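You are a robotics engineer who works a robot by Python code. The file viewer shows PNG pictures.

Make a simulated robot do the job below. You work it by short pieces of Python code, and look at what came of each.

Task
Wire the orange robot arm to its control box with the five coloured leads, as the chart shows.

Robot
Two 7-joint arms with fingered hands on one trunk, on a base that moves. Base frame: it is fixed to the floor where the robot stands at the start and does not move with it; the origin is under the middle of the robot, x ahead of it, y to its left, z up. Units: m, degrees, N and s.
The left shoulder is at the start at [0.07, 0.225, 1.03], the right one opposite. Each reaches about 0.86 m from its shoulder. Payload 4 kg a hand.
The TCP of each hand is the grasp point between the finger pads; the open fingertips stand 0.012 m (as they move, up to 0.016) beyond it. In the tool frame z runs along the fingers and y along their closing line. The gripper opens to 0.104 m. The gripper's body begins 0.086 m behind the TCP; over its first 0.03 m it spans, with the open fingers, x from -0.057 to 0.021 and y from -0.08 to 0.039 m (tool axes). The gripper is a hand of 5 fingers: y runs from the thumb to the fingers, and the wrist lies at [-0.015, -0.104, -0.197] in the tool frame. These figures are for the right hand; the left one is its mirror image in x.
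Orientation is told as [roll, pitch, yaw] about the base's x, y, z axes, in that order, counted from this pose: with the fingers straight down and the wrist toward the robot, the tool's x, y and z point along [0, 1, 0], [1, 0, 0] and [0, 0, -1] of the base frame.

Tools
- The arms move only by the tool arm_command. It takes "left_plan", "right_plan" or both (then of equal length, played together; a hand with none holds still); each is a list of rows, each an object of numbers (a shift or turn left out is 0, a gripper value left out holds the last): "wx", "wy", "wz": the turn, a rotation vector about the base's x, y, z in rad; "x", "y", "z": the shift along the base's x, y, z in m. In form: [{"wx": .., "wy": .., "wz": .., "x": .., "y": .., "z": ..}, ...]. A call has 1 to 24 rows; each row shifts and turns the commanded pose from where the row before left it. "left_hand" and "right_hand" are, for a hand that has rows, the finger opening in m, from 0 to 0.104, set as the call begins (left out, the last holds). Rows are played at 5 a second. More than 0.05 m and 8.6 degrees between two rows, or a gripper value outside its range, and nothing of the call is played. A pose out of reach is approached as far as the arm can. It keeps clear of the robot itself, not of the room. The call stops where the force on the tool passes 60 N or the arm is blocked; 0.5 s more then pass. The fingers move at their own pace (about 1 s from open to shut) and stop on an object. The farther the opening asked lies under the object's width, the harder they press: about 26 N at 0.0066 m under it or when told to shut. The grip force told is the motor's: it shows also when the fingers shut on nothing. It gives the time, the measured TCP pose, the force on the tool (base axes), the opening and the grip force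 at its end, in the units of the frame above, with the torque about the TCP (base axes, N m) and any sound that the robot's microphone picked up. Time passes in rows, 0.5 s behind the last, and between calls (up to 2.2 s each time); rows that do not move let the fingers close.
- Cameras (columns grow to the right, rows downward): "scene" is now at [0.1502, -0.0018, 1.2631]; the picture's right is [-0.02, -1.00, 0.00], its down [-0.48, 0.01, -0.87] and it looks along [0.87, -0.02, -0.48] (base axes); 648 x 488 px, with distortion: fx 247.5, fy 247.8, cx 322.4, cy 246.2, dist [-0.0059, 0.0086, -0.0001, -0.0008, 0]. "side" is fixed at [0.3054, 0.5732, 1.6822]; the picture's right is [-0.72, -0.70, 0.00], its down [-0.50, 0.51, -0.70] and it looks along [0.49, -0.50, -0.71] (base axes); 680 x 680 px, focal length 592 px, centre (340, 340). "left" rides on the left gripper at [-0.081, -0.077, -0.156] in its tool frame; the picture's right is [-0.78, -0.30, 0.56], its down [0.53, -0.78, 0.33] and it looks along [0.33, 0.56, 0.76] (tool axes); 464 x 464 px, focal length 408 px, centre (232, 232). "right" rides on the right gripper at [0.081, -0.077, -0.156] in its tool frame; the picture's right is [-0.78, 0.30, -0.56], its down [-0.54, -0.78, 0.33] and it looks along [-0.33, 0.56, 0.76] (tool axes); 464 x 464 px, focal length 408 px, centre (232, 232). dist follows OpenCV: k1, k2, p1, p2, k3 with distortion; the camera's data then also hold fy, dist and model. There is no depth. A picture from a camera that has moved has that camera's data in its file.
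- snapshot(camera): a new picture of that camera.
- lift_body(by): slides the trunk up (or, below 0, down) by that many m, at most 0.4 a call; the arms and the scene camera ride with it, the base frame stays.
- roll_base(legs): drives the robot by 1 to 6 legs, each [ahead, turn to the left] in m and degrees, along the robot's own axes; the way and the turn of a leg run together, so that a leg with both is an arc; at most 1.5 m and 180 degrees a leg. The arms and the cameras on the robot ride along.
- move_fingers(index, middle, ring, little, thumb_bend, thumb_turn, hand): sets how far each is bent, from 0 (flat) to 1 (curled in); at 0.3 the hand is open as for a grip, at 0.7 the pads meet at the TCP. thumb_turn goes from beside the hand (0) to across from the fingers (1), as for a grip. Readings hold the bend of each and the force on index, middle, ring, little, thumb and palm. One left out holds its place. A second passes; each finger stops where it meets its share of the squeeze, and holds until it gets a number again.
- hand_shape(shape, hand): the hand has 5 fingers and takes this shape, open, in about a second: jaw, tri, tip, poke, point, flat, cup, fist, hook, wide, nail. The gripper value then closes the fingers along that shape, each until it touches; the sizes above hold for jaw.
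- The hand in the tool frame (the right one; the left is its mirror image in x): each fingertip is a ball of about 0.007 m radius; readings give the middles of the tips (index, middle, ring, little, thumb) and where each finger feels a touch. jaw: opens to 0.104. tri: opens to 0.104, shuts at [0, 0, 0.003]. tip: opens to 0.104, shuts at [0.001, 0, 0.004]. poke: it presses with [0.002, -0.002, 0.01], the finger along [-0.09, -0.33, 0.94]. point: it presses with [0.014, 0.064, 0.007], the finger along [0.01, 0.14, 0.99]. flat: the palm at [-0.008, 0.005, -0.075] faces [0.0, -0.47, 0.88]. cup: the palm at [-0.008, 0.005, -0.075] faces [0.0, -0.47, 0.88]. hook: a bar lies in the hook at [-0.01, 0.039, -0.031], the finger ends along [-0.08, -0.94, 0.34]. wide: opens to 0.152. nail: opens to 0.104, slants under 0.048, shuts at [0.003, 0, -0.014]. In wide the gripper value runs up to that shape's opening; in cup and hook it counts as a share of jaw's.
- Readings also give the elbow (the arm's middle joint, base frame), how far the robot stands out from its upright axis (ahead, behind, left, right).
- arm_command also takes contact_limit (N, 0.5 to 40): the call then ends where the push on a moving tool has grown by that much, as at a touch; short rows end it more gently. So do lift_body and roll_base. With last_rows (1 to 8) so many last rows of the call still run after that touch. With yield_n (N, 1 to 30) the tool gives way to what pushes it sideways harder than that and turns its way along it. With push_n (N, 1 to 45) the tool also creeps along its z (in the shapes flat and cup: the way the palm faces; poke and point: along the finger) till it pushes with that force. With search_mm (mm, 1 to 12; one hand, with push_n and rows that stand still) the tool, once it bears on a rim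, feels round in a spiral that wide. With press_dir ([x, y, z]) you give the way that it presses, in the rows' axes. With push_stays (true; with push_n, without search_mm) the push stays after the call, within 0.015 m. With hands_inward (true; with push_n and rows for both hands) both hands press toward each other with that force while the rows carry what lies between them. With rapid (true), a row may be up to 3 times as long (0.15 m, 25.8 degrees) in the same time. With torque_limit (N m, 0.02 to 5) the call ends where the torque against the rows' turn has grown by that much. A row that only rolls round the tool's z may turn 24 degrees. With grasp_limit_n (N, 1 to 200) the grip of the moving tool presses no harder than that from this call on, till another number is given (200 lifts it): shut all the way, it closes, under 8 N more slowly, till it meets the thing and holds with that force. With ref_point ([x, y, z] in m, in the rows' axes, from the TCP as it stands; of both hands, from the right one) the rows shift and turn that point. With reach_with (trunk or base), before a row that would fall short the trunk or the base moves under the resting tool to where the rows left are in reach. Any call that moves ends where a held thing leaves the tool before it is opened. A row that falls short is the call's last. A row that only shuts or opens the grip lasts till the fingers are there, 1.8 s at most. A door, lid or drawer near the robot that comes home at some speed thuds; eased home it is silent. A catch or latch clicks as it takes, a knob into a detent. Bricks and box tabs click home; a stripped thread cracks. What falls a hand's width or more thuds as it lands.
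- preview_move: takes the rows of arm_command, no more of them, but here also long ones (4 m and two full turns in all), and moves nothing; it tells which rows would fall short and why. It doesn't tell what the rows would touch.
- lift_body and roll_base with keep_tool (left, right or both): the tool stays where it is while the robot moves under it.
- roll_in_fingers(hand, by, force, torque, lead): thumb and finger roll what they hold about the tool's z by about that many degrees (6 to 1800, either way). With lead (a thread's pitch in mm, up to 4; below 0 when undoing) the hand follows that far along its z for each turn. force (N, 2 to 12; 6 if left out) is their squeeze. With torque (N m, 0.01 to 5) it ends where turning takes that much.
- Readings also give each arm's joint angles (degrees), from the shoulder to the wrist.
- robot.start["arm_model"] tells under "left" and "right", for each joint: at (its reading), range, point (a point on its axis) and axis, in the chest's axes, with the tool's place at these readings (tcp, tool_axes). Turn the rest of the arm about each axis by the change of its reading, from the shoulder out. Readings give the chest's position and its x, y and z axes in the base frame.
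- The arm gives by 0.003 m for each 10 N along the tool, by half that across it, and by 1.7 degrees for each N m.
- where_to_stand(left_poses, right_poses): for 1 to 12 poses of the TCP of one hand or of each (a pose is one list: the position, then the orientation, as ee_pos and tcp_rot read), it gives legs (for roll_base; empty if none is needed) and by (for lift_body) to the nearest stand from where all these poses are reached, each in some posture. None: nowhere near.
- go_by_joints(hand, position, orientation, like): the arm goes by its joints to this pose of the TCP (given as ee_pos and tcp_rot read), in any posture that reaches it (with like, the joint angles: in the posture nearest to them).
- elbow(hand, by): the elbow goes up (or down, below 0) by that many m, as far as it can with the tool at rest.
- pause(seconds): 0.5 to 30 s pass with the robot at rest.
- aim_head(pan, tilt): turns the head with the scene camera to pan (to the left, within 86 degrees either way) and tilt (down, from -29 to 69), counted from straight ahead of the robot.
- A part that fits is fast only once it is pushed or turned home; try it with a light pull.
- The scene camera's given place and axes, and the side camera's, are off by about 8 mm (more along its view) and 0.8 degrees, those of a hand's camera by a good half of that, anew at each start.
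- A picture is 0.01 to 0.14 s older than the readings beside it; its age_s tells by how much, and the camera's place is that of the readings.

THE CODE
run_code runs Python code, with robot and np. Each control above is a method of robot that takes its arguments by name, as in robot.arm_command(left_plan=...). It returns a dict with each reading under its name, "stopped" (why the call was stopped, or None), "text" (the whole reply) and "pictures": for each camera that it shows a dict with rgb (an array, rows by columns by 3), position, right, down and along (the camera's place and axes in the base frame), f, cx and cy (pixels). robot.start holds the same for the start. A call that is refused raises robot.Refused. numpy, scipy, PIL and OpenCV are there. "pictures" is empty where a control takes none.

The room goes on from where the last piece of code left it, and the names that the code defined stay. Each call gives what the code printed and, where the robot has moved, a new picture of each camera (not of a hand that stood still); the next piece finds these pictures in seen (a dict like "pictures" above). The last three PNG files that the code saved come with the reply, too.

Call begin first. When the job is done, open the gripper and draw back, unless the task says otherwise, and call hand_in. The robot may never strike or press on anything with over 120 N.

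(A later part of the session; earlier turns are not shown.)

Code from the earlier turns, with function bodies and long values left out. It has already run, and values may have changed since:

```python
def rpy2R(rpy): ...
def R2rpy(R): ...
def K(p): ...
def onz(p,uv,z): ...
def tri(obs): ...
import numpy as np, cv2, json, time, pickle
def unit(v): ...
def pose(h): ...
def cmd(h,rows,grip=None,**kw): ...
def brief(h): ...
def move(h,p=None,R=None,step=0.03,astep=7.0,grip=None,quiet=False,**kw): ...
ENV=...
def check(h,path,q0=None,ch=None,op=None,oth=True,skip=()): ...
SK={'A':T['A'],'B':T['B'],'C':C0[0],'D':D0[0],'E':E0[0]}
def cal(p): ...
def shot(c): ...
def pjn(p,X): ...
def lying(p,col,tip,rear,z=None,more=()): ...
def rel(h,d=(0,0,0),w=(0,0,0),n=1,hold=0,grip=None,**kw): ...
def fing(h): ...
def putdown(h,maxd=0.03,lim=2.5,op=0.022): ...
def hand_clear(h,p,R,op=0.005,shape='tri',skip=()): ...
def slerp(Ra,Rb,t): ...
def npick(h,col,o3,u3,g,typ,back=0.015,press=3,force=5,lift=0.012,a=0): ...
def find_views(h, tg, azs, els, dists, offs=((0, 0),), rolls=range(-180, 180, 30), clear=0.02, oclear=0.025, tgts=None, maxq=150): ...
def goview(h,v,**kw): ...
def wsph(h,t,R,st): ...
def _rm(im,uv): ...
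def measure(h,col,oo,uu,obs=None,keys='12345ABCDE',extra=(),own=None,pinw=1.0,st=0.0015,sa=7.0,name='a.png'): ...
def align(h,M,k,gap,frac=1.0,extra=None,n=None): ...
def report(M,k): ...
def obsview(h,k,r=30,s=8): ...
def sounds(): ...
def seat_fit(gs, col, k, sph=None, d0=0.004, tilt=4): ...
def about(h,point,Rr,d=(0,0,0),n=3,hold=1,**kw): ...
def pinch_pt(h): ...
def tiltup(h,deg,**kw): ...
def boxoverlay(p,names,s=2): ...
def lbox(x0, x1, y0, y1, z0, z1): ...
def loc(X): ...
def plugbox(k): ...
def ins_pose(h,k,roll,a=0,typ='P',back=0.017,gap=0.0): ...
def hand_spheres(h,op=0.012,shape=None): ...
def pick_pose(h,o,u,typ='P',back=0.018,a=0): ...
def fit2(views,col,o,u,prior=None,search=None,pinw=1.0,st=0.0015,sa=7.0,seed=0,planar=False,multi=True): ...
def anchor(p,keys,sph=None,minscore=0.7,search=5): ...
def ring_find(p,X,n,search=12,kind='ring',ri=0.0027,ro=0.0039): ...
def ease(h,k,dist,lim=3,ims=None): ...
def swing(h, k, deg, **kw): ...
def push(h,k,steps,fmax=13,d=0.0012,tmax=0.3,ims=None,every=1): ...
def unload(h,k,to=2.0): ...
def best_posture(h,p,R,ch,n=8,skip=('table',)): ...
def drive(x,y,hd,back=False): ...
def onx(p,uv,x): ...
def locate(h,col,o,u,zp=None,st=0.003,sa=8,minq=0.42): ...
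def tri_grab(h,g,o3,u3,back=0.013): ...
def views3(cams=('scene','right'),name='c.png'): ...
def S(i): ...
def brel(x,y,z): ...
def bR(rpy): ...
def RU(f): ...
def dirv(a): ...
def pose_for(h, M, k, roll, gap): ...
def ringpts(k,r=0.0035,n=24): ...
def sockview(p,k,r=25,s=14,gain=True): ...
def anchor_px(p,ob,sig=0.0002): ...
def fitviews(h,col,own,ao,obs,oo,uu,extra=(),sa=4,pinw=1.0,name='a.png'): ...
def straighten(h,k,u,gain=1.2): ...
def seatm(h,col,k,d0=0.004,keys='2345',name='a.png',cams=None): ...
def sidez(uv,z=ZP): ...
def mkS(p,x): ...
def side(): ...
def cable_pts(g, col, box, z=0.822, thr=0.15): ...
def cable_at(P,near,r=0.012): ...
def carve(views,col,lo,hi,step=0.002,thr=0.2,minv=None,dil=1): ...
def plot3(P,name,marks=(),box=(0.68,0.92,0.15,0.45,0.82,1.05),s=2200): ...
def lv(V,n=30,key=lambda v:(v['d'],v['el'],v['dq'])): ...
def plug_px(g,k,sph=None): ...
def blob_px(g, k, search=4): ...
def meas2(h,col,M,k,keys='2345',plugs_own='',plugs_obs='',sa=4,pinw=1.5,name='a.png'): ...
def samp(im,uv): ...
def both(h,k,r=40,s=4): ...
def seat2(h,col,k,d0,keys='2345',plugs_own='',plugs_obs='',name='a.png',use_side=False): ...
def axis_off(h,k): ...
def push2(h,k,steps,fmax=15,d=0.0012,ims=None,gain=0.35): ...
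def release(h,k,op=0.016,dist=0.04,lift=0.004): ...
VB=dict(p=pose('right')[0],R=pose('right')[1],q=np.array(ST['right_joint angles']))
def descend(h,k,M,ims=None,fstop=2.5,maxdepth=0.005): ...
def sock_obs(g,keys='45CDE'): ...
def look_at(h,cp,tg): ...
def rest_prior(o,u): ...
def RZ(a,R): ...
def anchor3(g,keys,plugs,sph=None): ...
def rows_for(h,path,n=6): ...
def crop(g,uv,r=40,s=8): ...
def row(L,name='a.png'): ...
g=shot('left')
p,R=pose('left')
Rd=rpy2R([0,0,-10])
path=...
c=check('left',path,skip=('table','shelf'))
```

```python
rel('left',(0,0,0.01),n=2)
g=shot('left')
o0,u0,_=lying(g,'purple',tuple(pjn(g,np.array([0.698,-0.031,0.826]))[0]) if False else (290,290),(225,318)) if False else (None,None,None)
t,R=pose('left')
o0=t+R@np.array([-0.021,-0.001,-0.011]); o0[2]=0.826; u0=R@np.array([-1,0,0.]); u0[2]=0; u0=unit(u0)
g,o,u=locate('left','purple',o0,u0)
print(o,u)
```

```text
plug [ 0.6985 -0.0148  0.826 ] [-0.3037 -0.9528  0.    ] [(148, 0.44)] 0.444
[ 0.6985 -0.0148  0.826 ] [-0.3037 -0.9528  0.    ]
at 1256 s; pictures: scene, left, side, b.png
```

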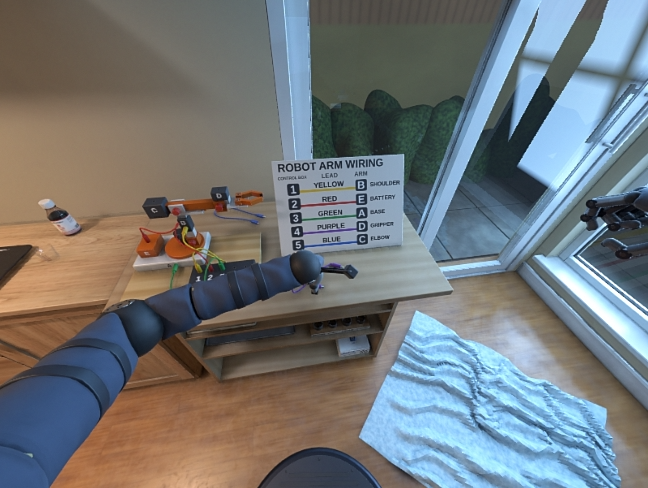

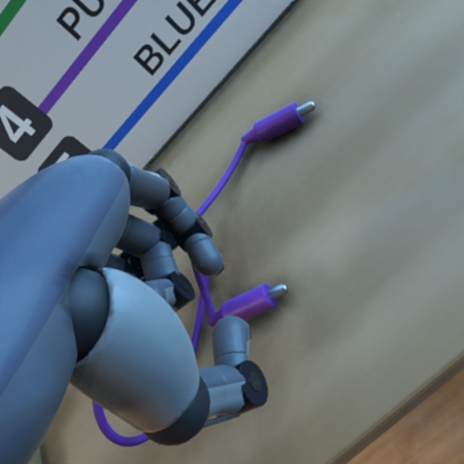

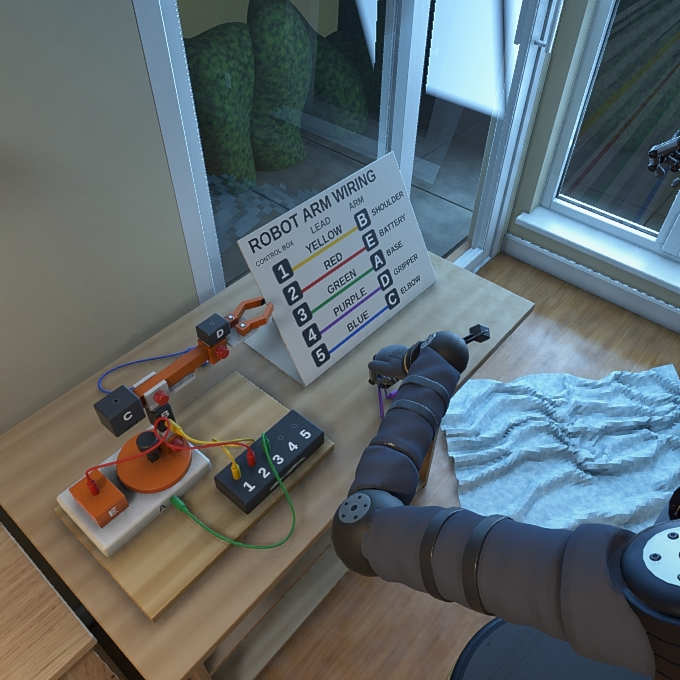

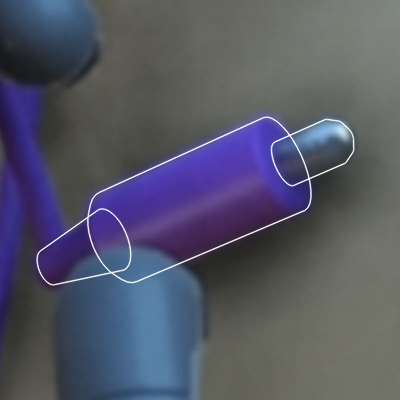

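```python
npick('left','purple',o,u,g,'P',back=0.018,a=0,lift=0.005)
for f in (9,14,18):
    cmd('left',[{}]*3,grip=0.0,grasp_limit_n=f); fing('left')
```

```text
left pos [0.7049, 0.0045, 0.8152] rot [0.3, -0.2, -17.4] F [-0.5, 0.4, 2.1] open 0.0222 gf 0.1 q [54.2, 19.4, -77.7, 85.3, 25.2, -64.7, 58.9] stop stopped in row 11 (left hand): the force on the tool changed by as much as was asked; the commanded pose now lies on the row's line, as far along as the tool got
  left open 0.0228 gf 0.0 ff [0.0, 0.0, 0.0, 0.0, 0.1, 0.1] F [-0.56, -0.43, 1.88] tips [-0.0029, 0.0178, -0.0146] [-0.0027, -0.0189, -0.0153] []
  left open 0.0077 gf 4.9 ff [3.4, 0.0, 0.0, 0.0, 4.1, 0.0] F [1.21, 0.2, 3.25] tips [-0.0041, 0.0102, -0.0142] [-0.0034, -0.0135, -0.0147] ['left_touch: [[-0.0042, 0.0046, -0.0137], -, -, -, [-0.0007, -0.0073, -0.0138]]']
left pos [0.7054, 0.0039, 0.8174] rot [0.3, -0.1, -17.4] F [0.5, -0.3, 0.0] open 0.0076 gf 5.2 q [54.3, 19.6, -77.4, 85.8, 25.5, -65.2, 58.7] stop None
  left open 0.0076 gf 5.2 ff [3.5, 0.2, 0.0, 0.1, 3.6, 0.0] F [1.21, 0.2, 3.25] tips [-0.0041, 0.0102, -0.0142] [-0.0034, -0.0135, -0.0147] ['left_touch: [[-0.0052, 0.005, -0.014], -, -, -, [-0.002, -0.0067, -0.014]]']
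  left open 0.0051 gf 8.8 ff [7.5, 0.0, 0.0, 0.0, 7.2, 0.0] F [-0.36, -0.19, 0.14] tips [-0.0038, 0.0083, -0.0136] [-0.002, -0.0128, -0.0151] ['left_touch: [[-0.005, 0.0038, -0.0133], -, -, -, [-0.0024, -0.0066, -0.0131]]']
  left open 0.0052 gf 13.9 ff [12.4, 0.0, 0.0, 0.1, 11.7, 0.0] F [0.23, 0.07, -0.34] tips [-0.0038, 0.0083, -0.0136] [-0.0018, -0.0118, -0.0149] ['left_touch: [[-0.0031, 0.004, -0.0115], -, -, -, [-0.0022, -0.0072, -0.0127]]']
  left open 0.0045 gf 18.4 ff [15.6, 0.1, 0.1, 0.1, 15.3, 0.1] F [0.1, 0.08, 0.04] tips [-0.0046, 0.0076, -0.0129] [-0.0018, -0.0118, -0.0149] ['left_touch: [[-0.0037, 0.0036, -0.0122], -, -, -, [-0.0014, -0.0067, -0.012]]']
at 1268 s; pictures: scene, left, side
```

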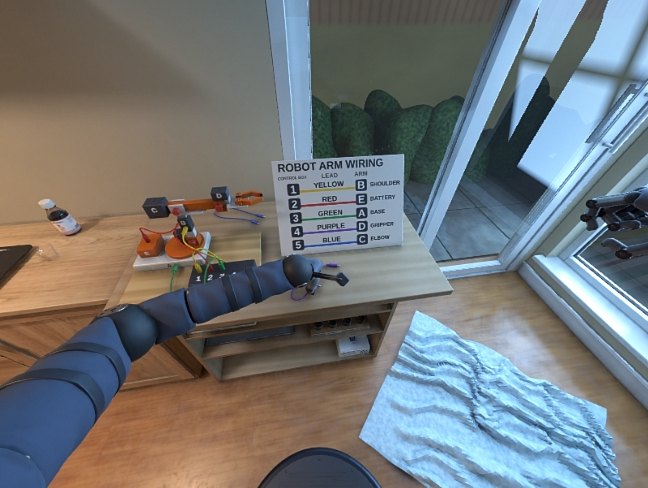

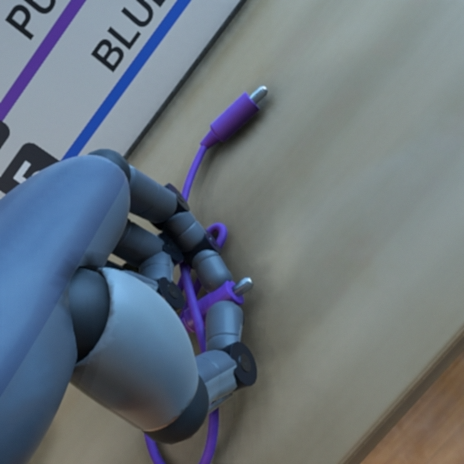

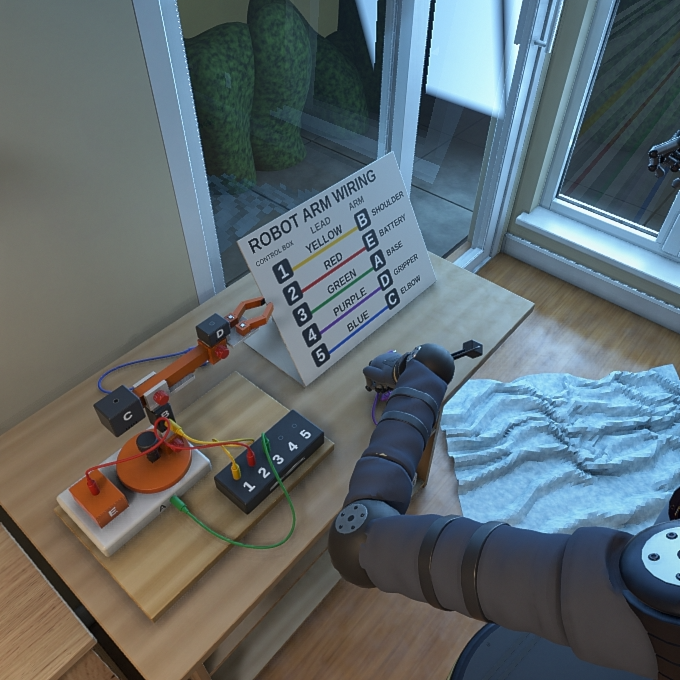

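```python
g=shot('left'); gs=side()
row([crop(g,(215,285),70,4),crop(gs,(388,390),40,7)])
```

```text
at 1268 s; pictures: a.png
```

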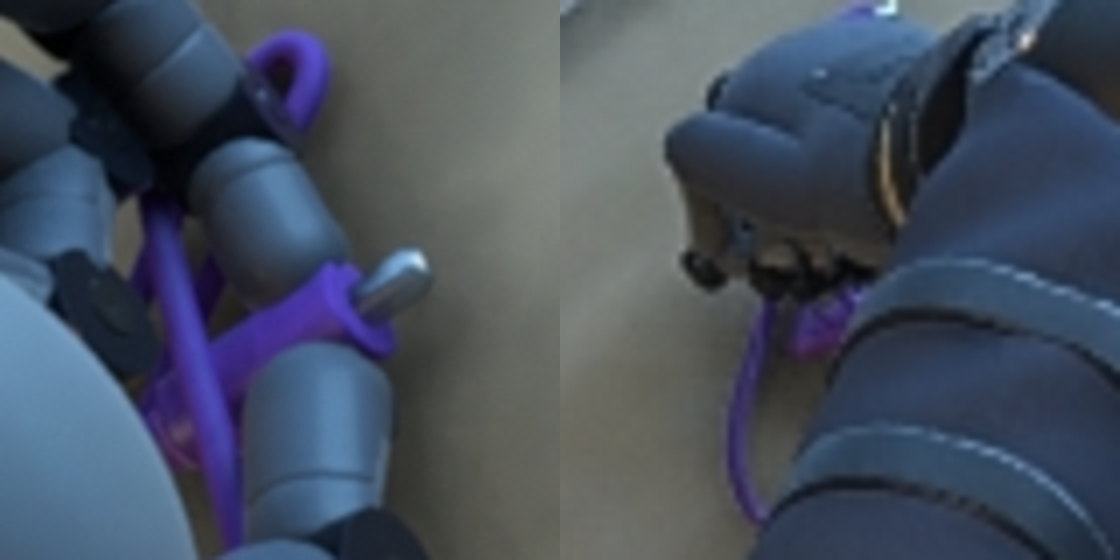

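```python
putdown('left')
rel('left',(0,0,0.04),n=8)
rel('left',(0,0,0.06),n=4)
g=shot('left')
p,R=pose('left')
```

```text
left pos [0.7055, 0.0034, 0.8148] rot [0.3, -0.2, -17.4] F [-1.0, 0.2, 1.3] open 0.0048 gf 17.9 q [54.0, 19.3, -77.4, 85.2, 25.2, -64.7, 58.6] stop stopped in row 6 (left hand): the force on the tool changed by as much as was asked; the commanded pose now lies on the row's line, as far along as the tool got
at 1275 s; pictures: scene, left, side
```

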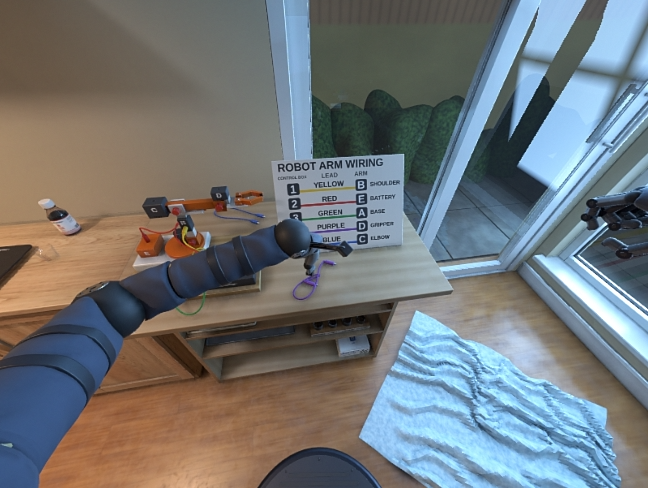

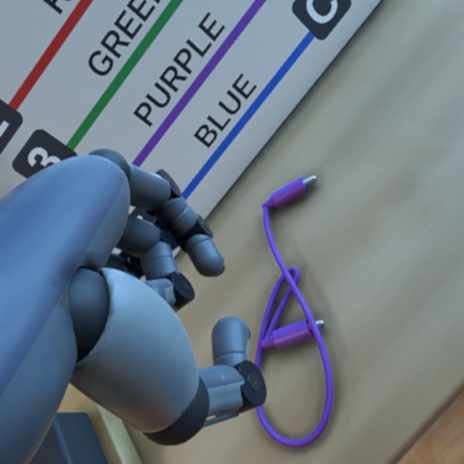

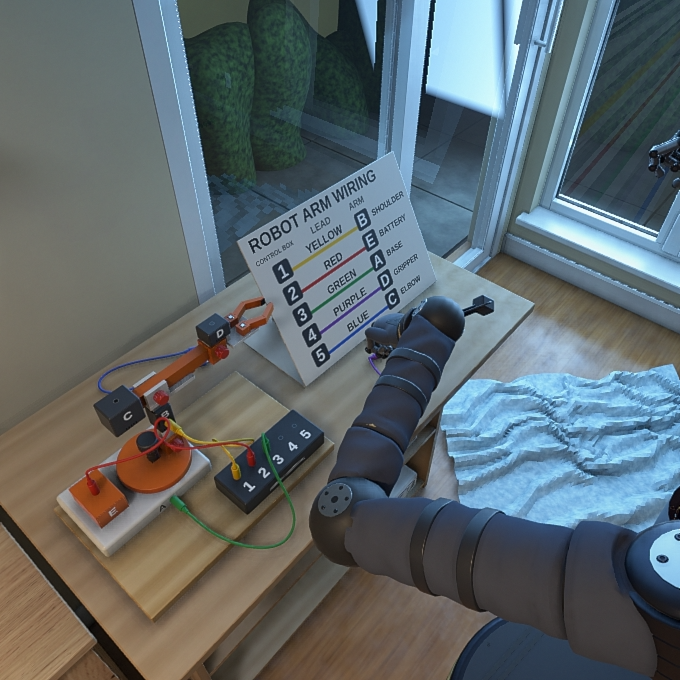

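```python
g=shot('left'); gc=shot('scene')
row([crop(g,(290,310),70,6),crop(gc,(312,280),30,10)])
```

```text
at 1275 s; pictures: a.png
```

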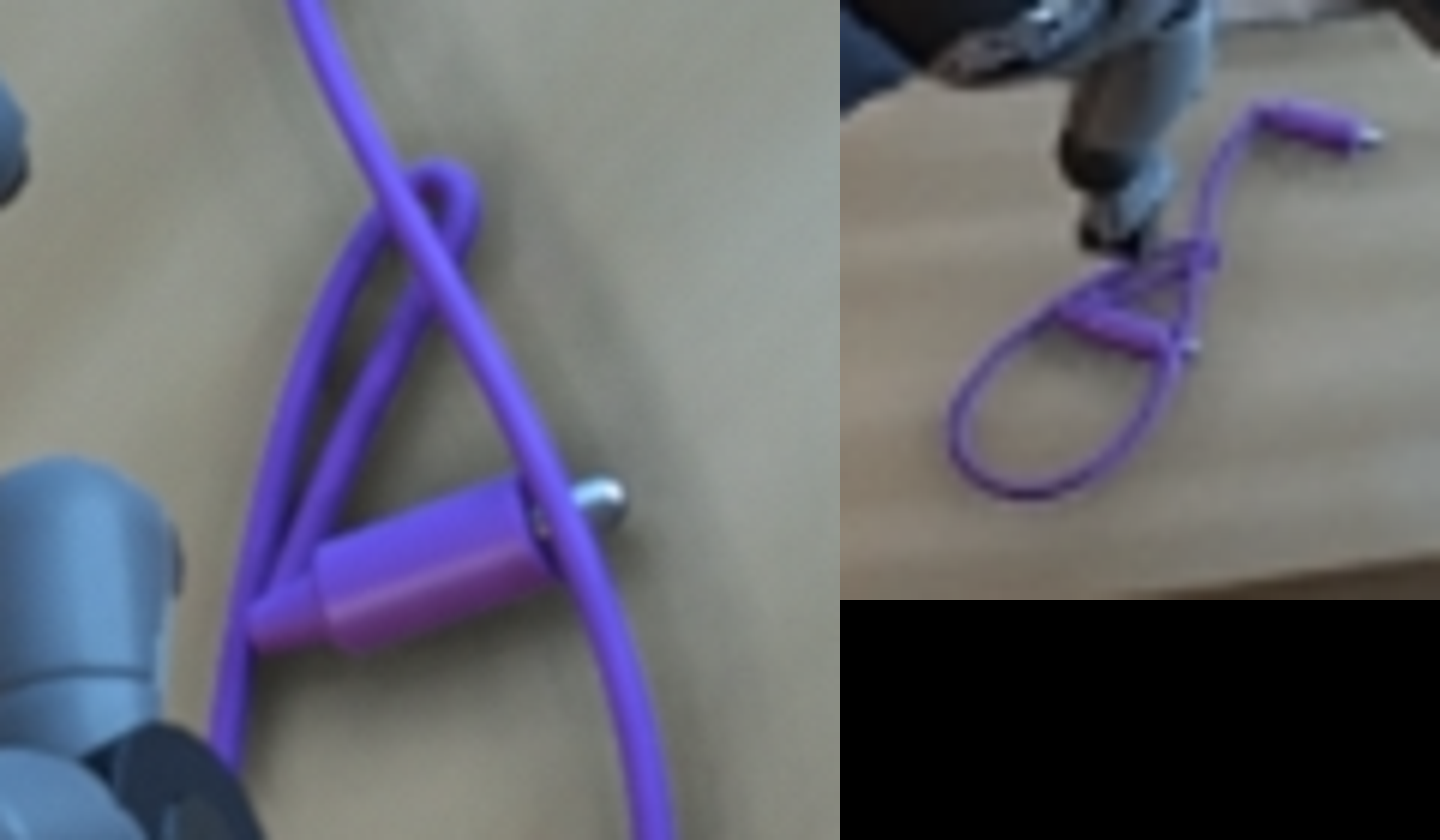

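```python
res=lying(g,'purple',(317,178),(274,200)); o,u=res[0],res[1]; print(o,u)
for a in (0,3,6):
    p,R=pick_pose('left',o,u,'P',0.018,a); print(a,p,R2rpy(R),hand_clear('left',p,R,0.021,'nail',skip=('table','shelf')))
p,R=pick_pose('left',o,u,'P',0.018,3)
print(check('left',[(p+np.array([-0.01,0,0.10]),R),(p+np.array([0,0,0.035]),R),(p,R)],skip=('table','shelf')))
```

```text
[ 0.7841 -0.063   0.826 ] [-0.4019 -0.9157  0.    ]
0 [ 0.7929 -0.044   0.814 ] [  0.       0.     -23.6957] (0.0056, 'chart:39')
3 [ 0.7927 -0.0445  0.8139] [ -3.       0.     -23.6957] (0.0045, 'chart:39')
6 [ 0.7924 -0.0451  0.8138] [ -6.       0.     -23.6957] (0.0034, 'chart:39')
{'ik': np.float64(0.0002), 'env': 0.0045, 'what': 'chart:39', 'other': 0.326, 'q': array([ 60.,   5., -74.,  53.,  40., -49.,  36.])}
at 1275 s; pictures: none, as the robot has not moved
```

```python
for yaw in (-24,-16,-10,-5,0):
  for a in (0,-10,-20):
    uu_=np.array([np.sin(np.radians(yaw)),-np.cos(np.radians(yaw)),0])
    oc=o-u*0.012
    p,R=pick_pose('left',oc,uu_,'P',0.0,a); print(yaw,a,np.round(p,4),np.round(R2rpy(R),1),hand_clear('left',p,R,0.021,'nail',skip=('table','shelf')),hand_clear('left',p,R,0.021,'nail',skip=('chart','shelf')))
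for uv in [(205,220),(300,105),(382,0)]: print(np.round(onz(g,uv,0.821),4))
c_,h_,R_=ENV['chart']; print(c_+R_@np.array([-h_[0],0.05,-h_[2]]))
```

```text
-24 0 [ 0.7906 -0.0495  0.814 ] [  0.   0. -24.] (0.008, 'chart:39') (-0.0, 'table:12')
-24 -10 [ 0.7914 -0.0476  0.8147] [ 10.   0. -24.] (0.0094, 'chart:8') (-0.0, 'table:12')
-24 -20 [ 0.7921 -0.0459  0.8157] [ 20.   0. -24.] (0.0093, 'chart:8') (-0.0001, 'table:12')
-16 0 [ 0.7902 -0.0492  0.814 ] [  0.   0. -16.] (0.0071, 'chart:4') (-0.0, 'table:12')
-16 -10 [ 0.7907 -0.0473  0.8147] [ 10.   0. -16.] (0.0072, 'chart:8') (-0.0, 'table:12')
-16 -20 [ 0.7913 -0.0455  0.8157] [ 20.   0. -16.] (0.007, 'chart:8') (-0.0001, 'table:12')
-10 0 [ 0.7899 -0.0491  0.814 ] [  0.   0. -10.] (0.0052, 'chart:4') (-0.0, 'table:12')
-10 -10 [ 0.7902 -0.0471  0.8147] [ 10.   0. -10.] (0.0053, 'chart:4') (-0.0, 'table:12')
-10 -20 [ 0.7906 -0.0453  0.8157] [ 20.  -0. -10.] (0.005, 'chart:4') (-0.0001, 'table:12')
-5 0 [ 0.7896 -0.049   0.814 ] [ 0.  0. -5.] (0.0039, 'chart:4') (-0.0, 'table:12')
-5 -10 [ 0.7898 -0.047   0.8147] [10.  0. -5.] (0.0037, 'chart:4') (-0.0, 'table:12')
-5 -20 [ 0.79   -0.0451  0.8157] [20.  0. -5.] (0.0031, 'chart:4') (-0.0001, 'table:12')
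0 0 [ 0.7894 -0.049   0.814 ] [0. 0. 0.] (0.003, 'chart:4') (-0.0, 'table:12')
0 -10 [ 0.7894 -0.047   0.8147] [10.  0.  0.] (0.0025, 'chart:4') (-0.0, 'table:12')
0 -20 [ 0.7894 -0.0451  0.8157] [20.  0.  0.] (0.0016, 'chart:4') (-0.0001, 'table:12')
[0.8401 0.0118 0.821 ]
[ 0.8423 -0.1095  0.821 ]
[ 0.8481 -0.2091  0.821 ]
[ 0.8339 -0.0549  0.8216]
at 1275 s; pictures: none, as the robot has not moved
```

```python
p,R=pick_pose('left',o,u,'P',0.018,0)
move('left',p+np.array([-0.01,0,0.09]),R,step=0.02,quiet=True,grip=0.019)
move('left',p+np.array([0,0,0.035]),R,step=0.015)
g,o,u=locate('left','purple',o,u)
```

```text
left pos [0.792, -0.0427, 0.8501] rot [0.2, 0.0, -23.6] F [-0.6, -0.7, 0.5] open 0.0198 gf 0.0 q [62.7, 6.2, -74.0, 58.6, 38.2, -55.3, 38.4] stop None
   err mm 1.9 deg 0.2
plug [ 0.7842 -0.0627  0.826 ] [-0.4087 -0.9127  0.    ] [(166, 0.44)] 0.439
at 1278 s; pictures: scene, left, side, b.png
```

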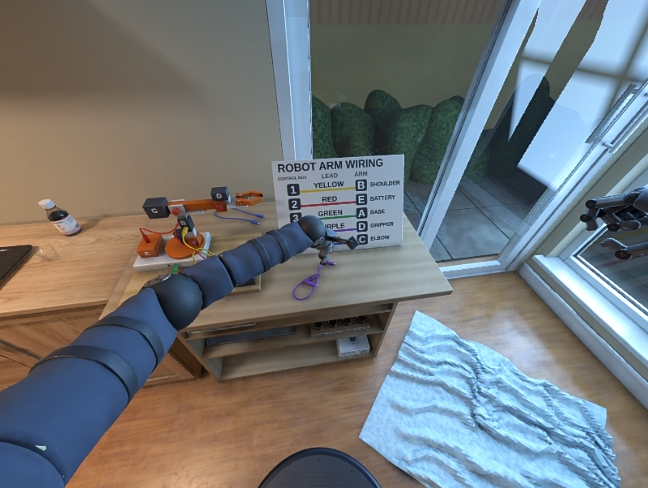

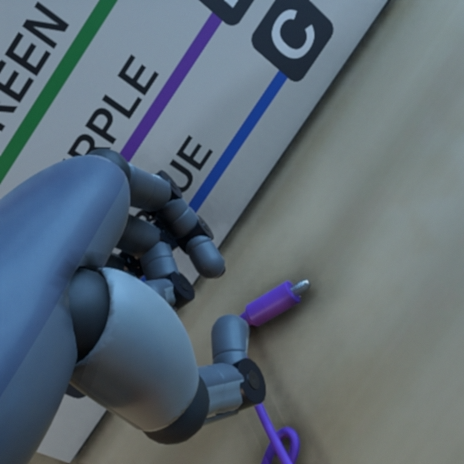

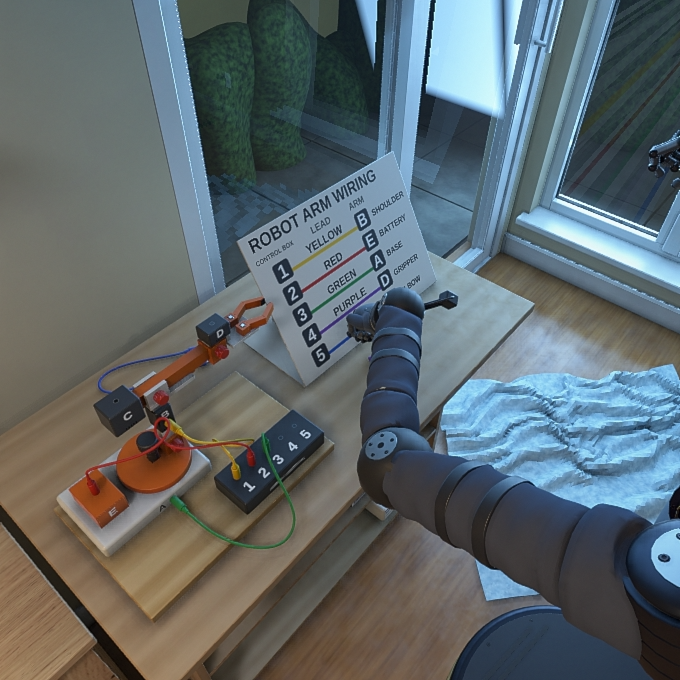

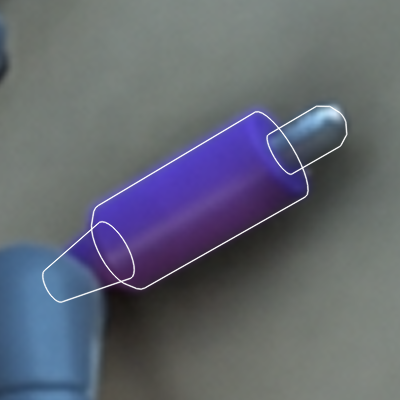

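```python
npick('left','purple',o,u,g,'P',back=0.018,a=0,lift=0.0,press=4,force=6)
for f in (10,15,20):
    cmd('left',[{}]*3,grip=0.0,grasp_limit_n=f,push_n=4,press_dir=[0,0,-1]); fing('left')
rel('left',(0,0,0.008),n=3,hold=2); fing('left')
```

```text
left pos [0.7949, -0.0451, 0.8135] rot [-0.2, -0.3, -24.0] F [-0.1, 0.1, 0.6] open 0.0188 gf 0.1 q [60.2, 3.6, -74.0, 51.7, 37.5, -49.5, 36.1] stop stopped in row 11 (left hand): the force on the tool changed by as much as was asked; the commanded pose now lies on the row's line, as far along as the tool got
  left open 0.0197 gf 0.1 ff [3.2, 0.0, 0.1, 0.1, 0.3, 0.0] F [0.78, 0.54, 2.92] tips [-0.0034, 0.0169, -0.0134] [-0.0021, -0.0183, -0.0144] ['left_touch: [[-0.0058, 0.0131, -0.0061], -, -, -, -]']
  left open 0.0087 gf 6.0 ff [8.0, 0.0, 0.1, 0.1, 4.1, 0.0] F [1.39, 0.06, 3.64] tips [-0.0041, 0.01, -0.0145] [-0.0034, -0.0123, -0.0159] ['left_touch: [[-0.005, 0.0088, -0.0109], -, -, -, [-0.0026, -0.005, -0.0161]]']
left pos [0.7961, -0.0477, 0.8143] rot [-0.3, -0.4, -24.1] F [1.3, -0.6, 4.7] open 0.008 gf 6.3 q [60.0, 3.6, -74.0, 51.7, 37.2, -49.3, 36.2] stop None
  left open 0.008 gf 6.3 ff [8.7, 0.1, 0.0, 0.0, 4.5, 0.0] F [1.28, -0.19, 4.31] tips [-0.0041, 0.01, -0.0145] [-0.0034, -0.0123, -0.0159] ['left_touch: [[-0.0051, 0.0086, -0.0111], -, -, -, [-0.0031, -0.0062, -0.0155]]']
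  left open 0.0077 gf 10.3 ff [11.7, 0.1, 0.0, 0.1, 7.4, 0.0] F [1.42, -0.36, 4.48] tips [-0.0041, 0.009, -0.0148] [-0.0034, -0.0123, -0.0159] ['left_touch: [[-0.0044, 0.0084, -0.0122], -, -, -, [-0.0032, -0.0054, -0.0146]]']
  left open 0.0073 gf 15.3 ff [16.8, 0.0, 0.0, 0.0, 12.7, 0.1] F [0.89, -0.32, 4.0] tips [-0.0041, 0.009, -0.0148] [-0.0022, -0.0106, -0.0168] ['left_touch: [[-0.0039, 0.0066, -0.0122], -, -, -, [-0.0037, -0.0061, -0.0149]]']
  left open 0.0066 gf 19.8 ff [21.6, 0.0, 0.0, 0.0, 17.4, 0.1] F [0.75, -0.73, 4.05] tips [-0.0037, 0.0086, -0.0142] [-0.0031, -0.0102, -0.0152] ['left_touch: [[-0.004, 0.0066, -0.0128], -, -, -, [-0.0029, -0.0056, -0.0152]]']
  left open 0.0063 gf 20.3 ff [17.4, 0.0, 0.0, 0.0, 17.4, 0.0] F [-0.04, 0.51, 0.12] tips [-0.0037, 0.0086, -0.0142] [-0.0031, -0.0102, -0.0152] ['left_touch: [[-0.0027, 0.0054, -0.0137], -, -, -, [-0.0031, -0.0056, -0.0161]]']
at 1290 s; pictures: scene, left, side
```

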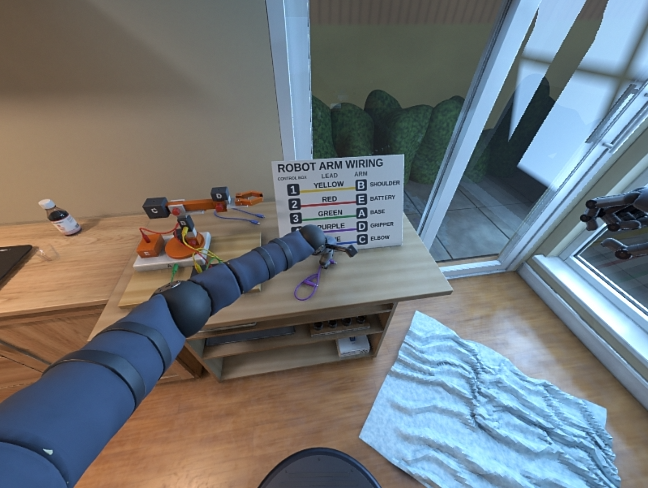

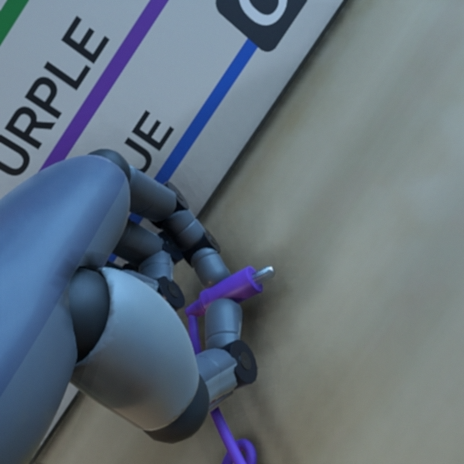

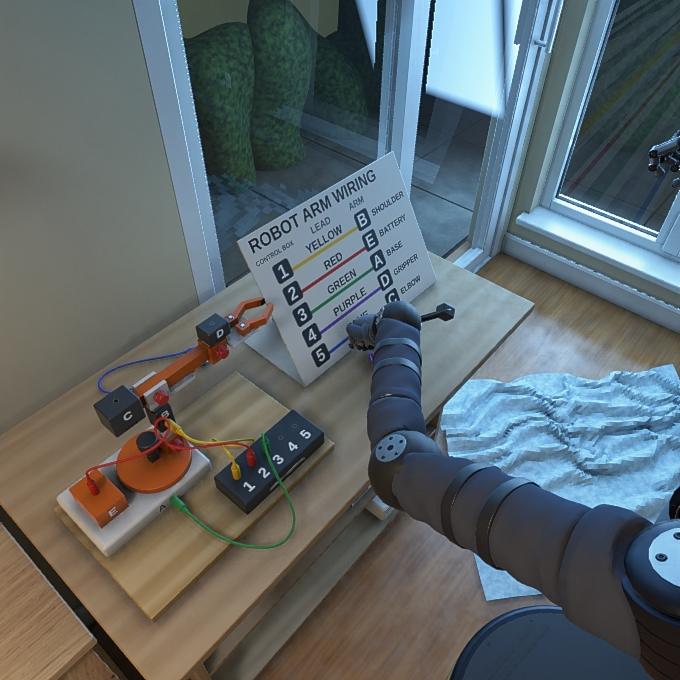

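```python
p,R=pose('left')
move('left',p+np.array([-0.02,-0.005,0.05]),R,step=0.012,quiet=True)
move('left',np.array([0.745,-0.07,1.06]),rpy2R([0,0,-20]),step=0.014,quiet=True)
fing('left')
M=measure('left','purple',np.array([-0.019,-0.001,-0.014]),unit(np.array([-1,0,0.02])),obs=[],keys='')
```

```text
left open 0.006 gf 19.9 ff [17.5, 0.0, 0.0, 0.1, 17.0, 0.0] F [-0.04, 0.51, 0.12] tips [-0.0037, 0.0086, -0.0142] [-0.0031, -0.0102, -0.0152] ['left_touch: [[-0.0031, 0.0044, -0.0141], -, -, -, [-0.0025, -0.0061, -0.0151]]']
   no anchor in left
plug world [ 0.7372 -0.0896  1.0697] [-0.3278 -0.9236 -0.199 ] tip [ 0.7343 -0.0979  1.0679] | tool [-0.0203 -0.001  -0.0109] [-0.9805  0.0102  0.1961] [(154, 0.5)] 0.5 [[-0.0, -0.0]] [(np.float64(0.518), 1.0), (np.float64(0.518), 0.9), (np.float64(0.505), 1.8), (np.float64(0.5), 6.4), (np.float64(0.499), 6.4)]
at 1295 s; pictures: scene, left, side, a.png
```

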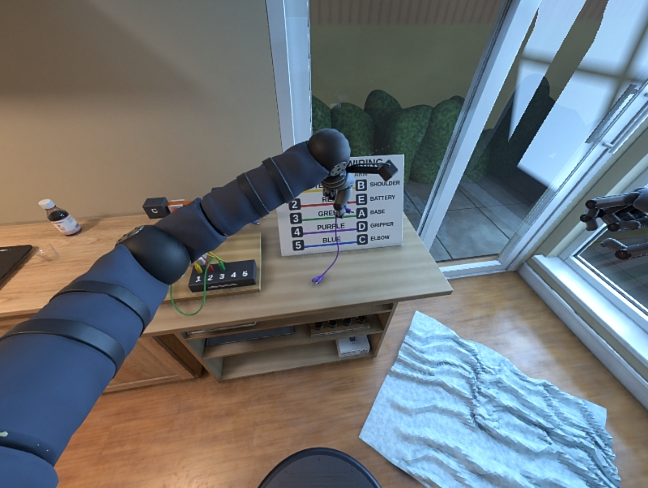

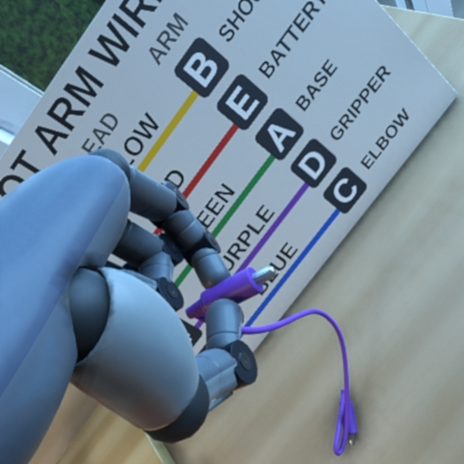

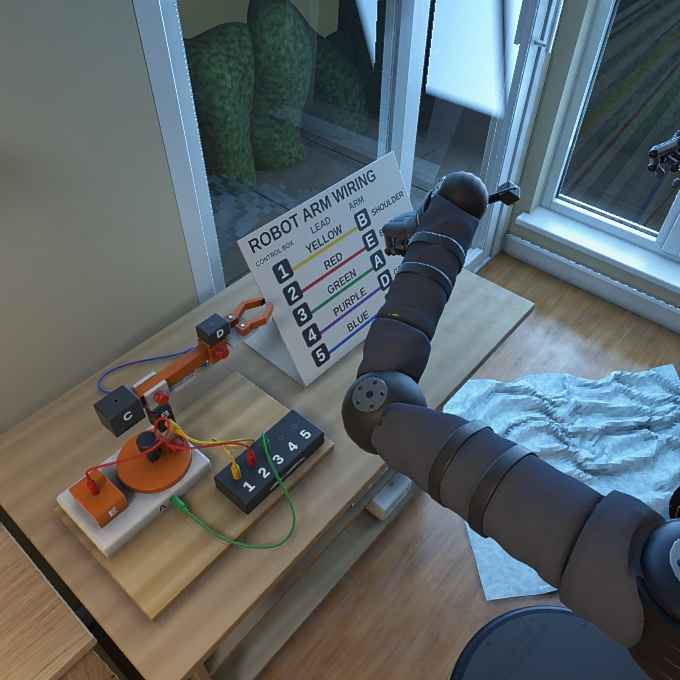

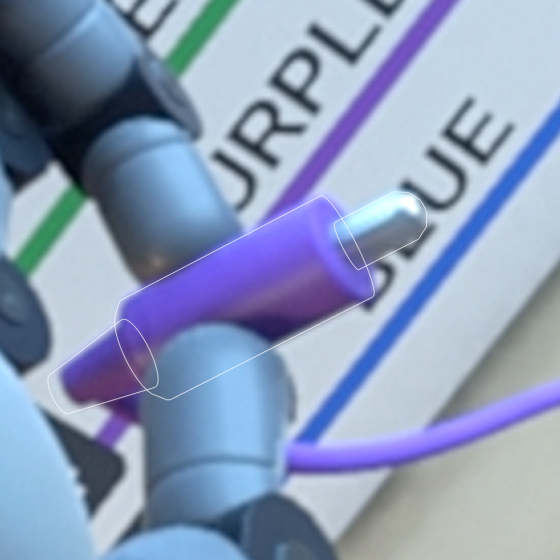

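```python
M['uu']=unit(np.array([-1,0.01,0.07])); M['oo']=np.array([-0.0205,-0.001,-0.0132])
p4,R4=pose_for('left',M,'4',38,0.016)
p,R=pose('left')
for f in (0.0,0.3,0.5,0.7):
    Rm=slerp(R,R4,f)
    print(f,check('left',[(np.array([0.74,-0.08,1.26]),Rm)]))
```

```text
0.0 {'ik': np.float64(0.0001), 'env': 0.1865, 'what': 'chart:39', 'other': 0.304, 'q': array([ 99.,  -3., -56.,  61.,  54., -96.,  38.])}
0.3 {'ik': np.float64(0.0), 'env': 0.1892, 'what': 'chart:39', 'other': 0.285, 'q': array([103.,  -5., -67.,  65.,  46., -97.,  28.])}
0.5 {'ik': np.float64(0.0), 'env': 0.1911, 'what': 'chart:39', 'other': 0.263, 'q': array([104.,  -6., -75.,  71.,  40., -97.,  22.])}
0.7 {'ik': np.float64(0.0), 'env': 0.1885, 'what': 'chart:39', 'other': 0.253, 'q': array([105.,  -6., -84.,  77.,  33., -96.,  16.])}
at 1295 s; pictures: none, as the robot has not moved
```

```python
Rm=slerp(R,R4,0.3)
move('left',np.array([0.735,-0.07,1.25]),Rm,step=0.014,astep=4); fing('left')
gs=side(); gc=shot('scene'); g=shot('left')
row([crop(gc,(330,230),70,4),crop(g,(330,370),90,3)])
```

```text
left pos [0.7344, -0.0678, 1.2497] rot [25.8, -5.2, -29.2] F [0.1, 0.0, -0.4] open 0.006 gf 19.9 q [102.4, -1.8, -69.5, 70.6, 47.6, -97.2, 30.4] stop None
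   err mm 2.3 deg 0.1
  left open 0.006 gf 19.9 ff [17.5, 0.0, 0.1, 0.0, 16.9, 0.0] F [-0.19, 0.03, -0.42] tips [-0.0037, 0.0086, -0.0142] [-0.0031, -0.0102, -0.0152] ['left_touch: [[-0.0028, 0.0057, -0.0135], -, -, -, [-0.0027, -0.0062, -0.0154]]']
at 1301 s; pictures: scene, left, side, a.png
```

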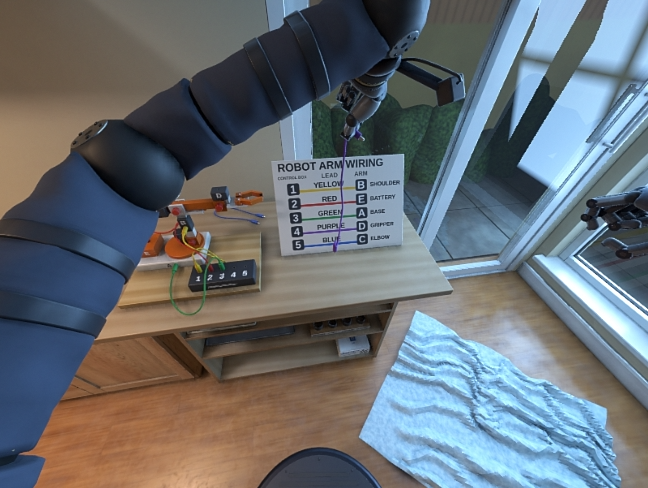

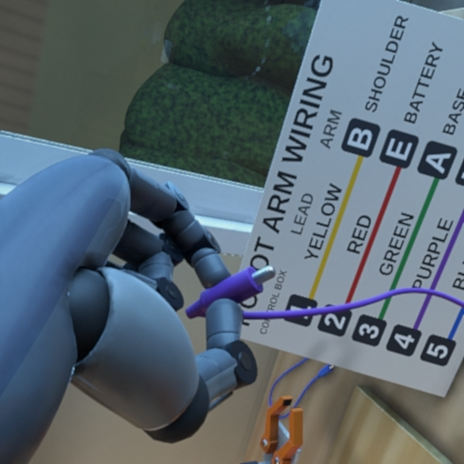

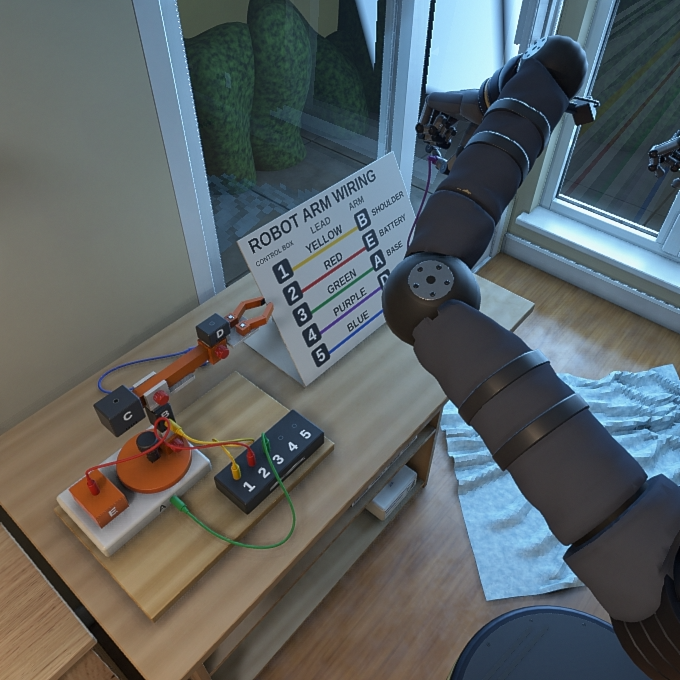

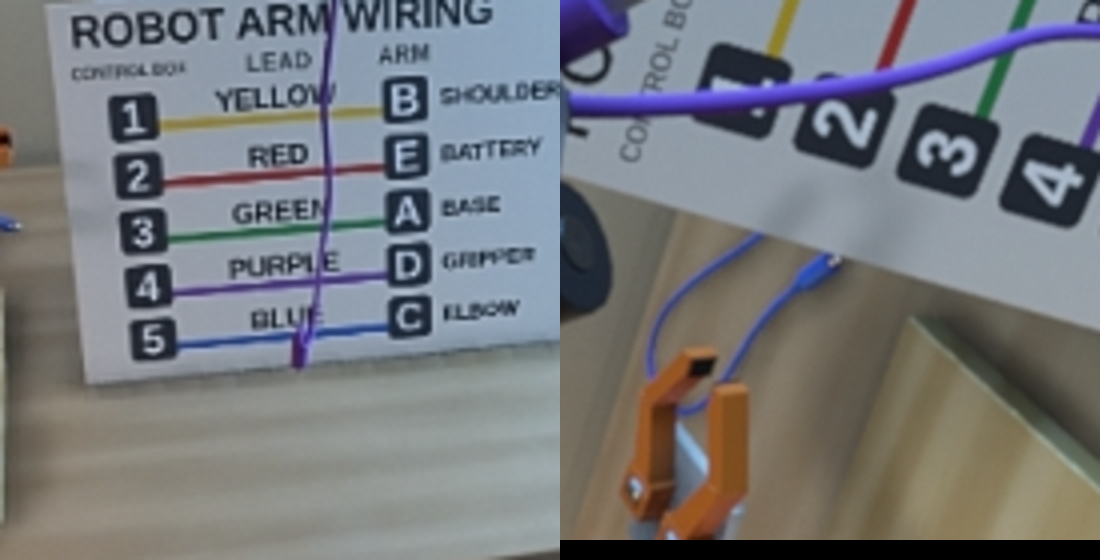

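```python
c=cal(gc) if False else gc
d=onz(gc,(335,252),0.9)-gc['position']; t=(0.735-gc['position'][0])/d[0]; tip=gc['position']+d*t; print(tip)
tg=tip+np.array([0,0,0.04])
V=find_views('right',tg,azs=[-100,-120,-140],els=[10,25],dists=[0.28])
lv(V,n=8)
```

```text
[ 0.735  -0.0458  0.9301]
42 -140 10 0.28 30 (0, 0) 52 [ 0.65  -0.093  0.957] [  6.  14.  -4.  92. 109. -48. -23.]
43 -140 10 0.28 60 (0, 0) 55 [ 0.644 -0.082  0.97 ] [ -1.   8.  -4.  99. 104. -37.   4.]
41 -140 10 0.28 0 (0, 0) 56 [ 0.661 -0.107  0.951] [ 14.  22.  -8.  89. 108. -53. -43.]
21 -120 10 0.28 60 (0, 0) 58 [ 0.662 -0.111  0.97 ] [ 15.  20. -11.  79. 123. -57.  -0.]
22 -120 10 0.28 90 (0, 0) 60 [ 0.66  -0.106  0.987] [  8.  22. -12.  93. 115. -41.  36.]
20 -120 10 0.28 30 (0, 0) 61 [ 0.671 -0.119  0.957] [ 26.  21. -13.  66. 124. -70. -30.]
40 -140 10 0.28 -30 (0, 0) 62 [ 0.673 -0.12   0.955] [ 20.  29. -15.  92. 103. -54. -59.]
44 -140 10 0.28 90 (0, 0) 63 [ 0.644 -0.076  0.987] [ -6.   8.  -9. 108.  86. -22.  49.]
at 1301 s; pictures: none, as the robot has not moved
```

```python
goview('right',V[21])
g=shot('right')
uv=pjn(g,tg); print(uv)
uv=np.array(uv).ravel()
row([crop(g,uv[:2],100,5)])
fing('left')
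```

```text
right pos [0.6613, -0.11, 0.9693] rot [100.4, -1.7, 4.6] F [0.1, -0.1, 0.6] open 0.019 gf 0.0 q [14.3, 14.2, -2.4, 78.9, 113.4, -62.6, 3.4] stop None
[[238.0614 236.4109]]
  left open 0.006 gf 20.0 ff [17.6, 0.1, 0.0, 0.1, 16.9, 0.0] F [-0.19, 0.03, -0.42] tips [-0.0037, 0.0086, -0.0142] [-0.0031, -0.0102, -0.0152] ['left_touch: [[-0.0034, 0.0053, -0.0142], -, -, -, [-0.0034, -0.0064, -0.0158]]']
at 1305 s; pictures: scene, right, side, a.png
```

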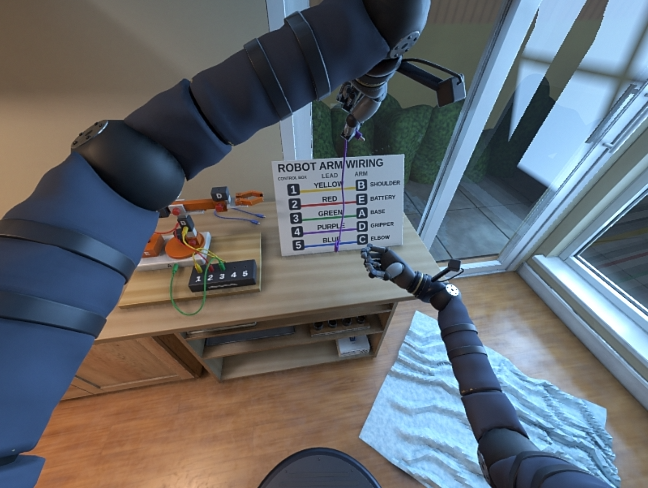

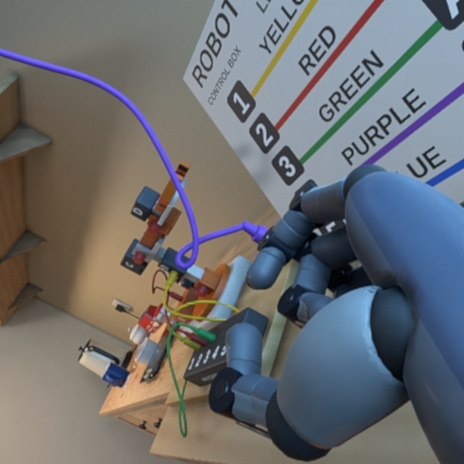

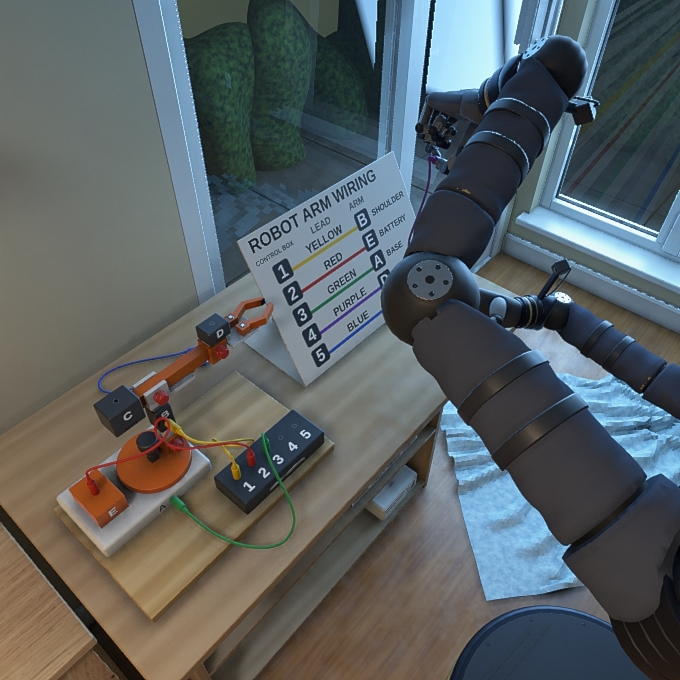

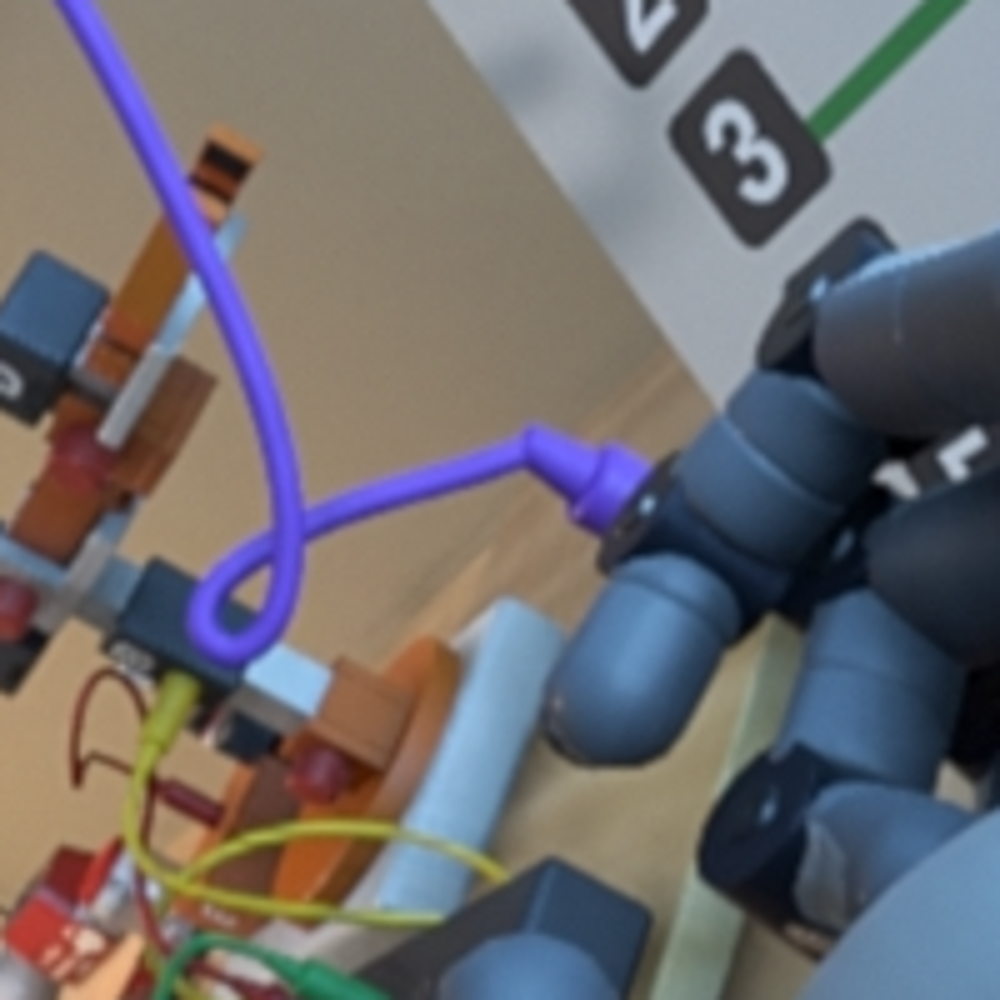

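```python
gc=shot('scene')
try:
    X=tri([(g,(246,227)),(gc,(336.5,244))]); print(X if not isinstance(X,tuple) else X)
except Exception as e: print(e)
pr,Rr=pose('right')
pv=VB['p']+(SK['4']-SK['2'])+np.array([0.005,-0.005,0]); Rv=VB['R']
pathr=[(np.array([0.60,-0.25,1.03]),slerp(Rr,rpy2R([0,-20,15]),0.5)),(np.array([0.64,-0.36,1.10]),rpy2R([0,-20,30]))]
print(check('right',pathr))
p,R=pose('left')
path=[(np.array([0.725,-0.05,1.16]),slerp(R,R4,0.25)),(np.array([0.735,0.04,1.10]),slerp(R,R4,0.6)),(np.array([0.75,0.15,1.02]),R4),(p4+np.array([0,0,0.03]),R4)]
print(check('left',path,oth=False))
```

```text
(array([ 0.7385, -0.0496,  0.9654]), [[1.9, 6.9], [0.3, -1.8]])
{'ik': np.float64(0.0), 'env': 0.1047, 'what': 'table:64', 'other': 0.202, 'q': array([ 26.,  59.,   1., 104.,  85., -70., -19.])}
{'ik': np.float64(0.0002), 'env': 0.0245, 'what': 'p3:19', 'other': 9, 'q': array([  85.,   38., -132.,  106.,  -22.,  -82.,   43.])}
at 1305 s; pictures: none, as the robot has not moved
```

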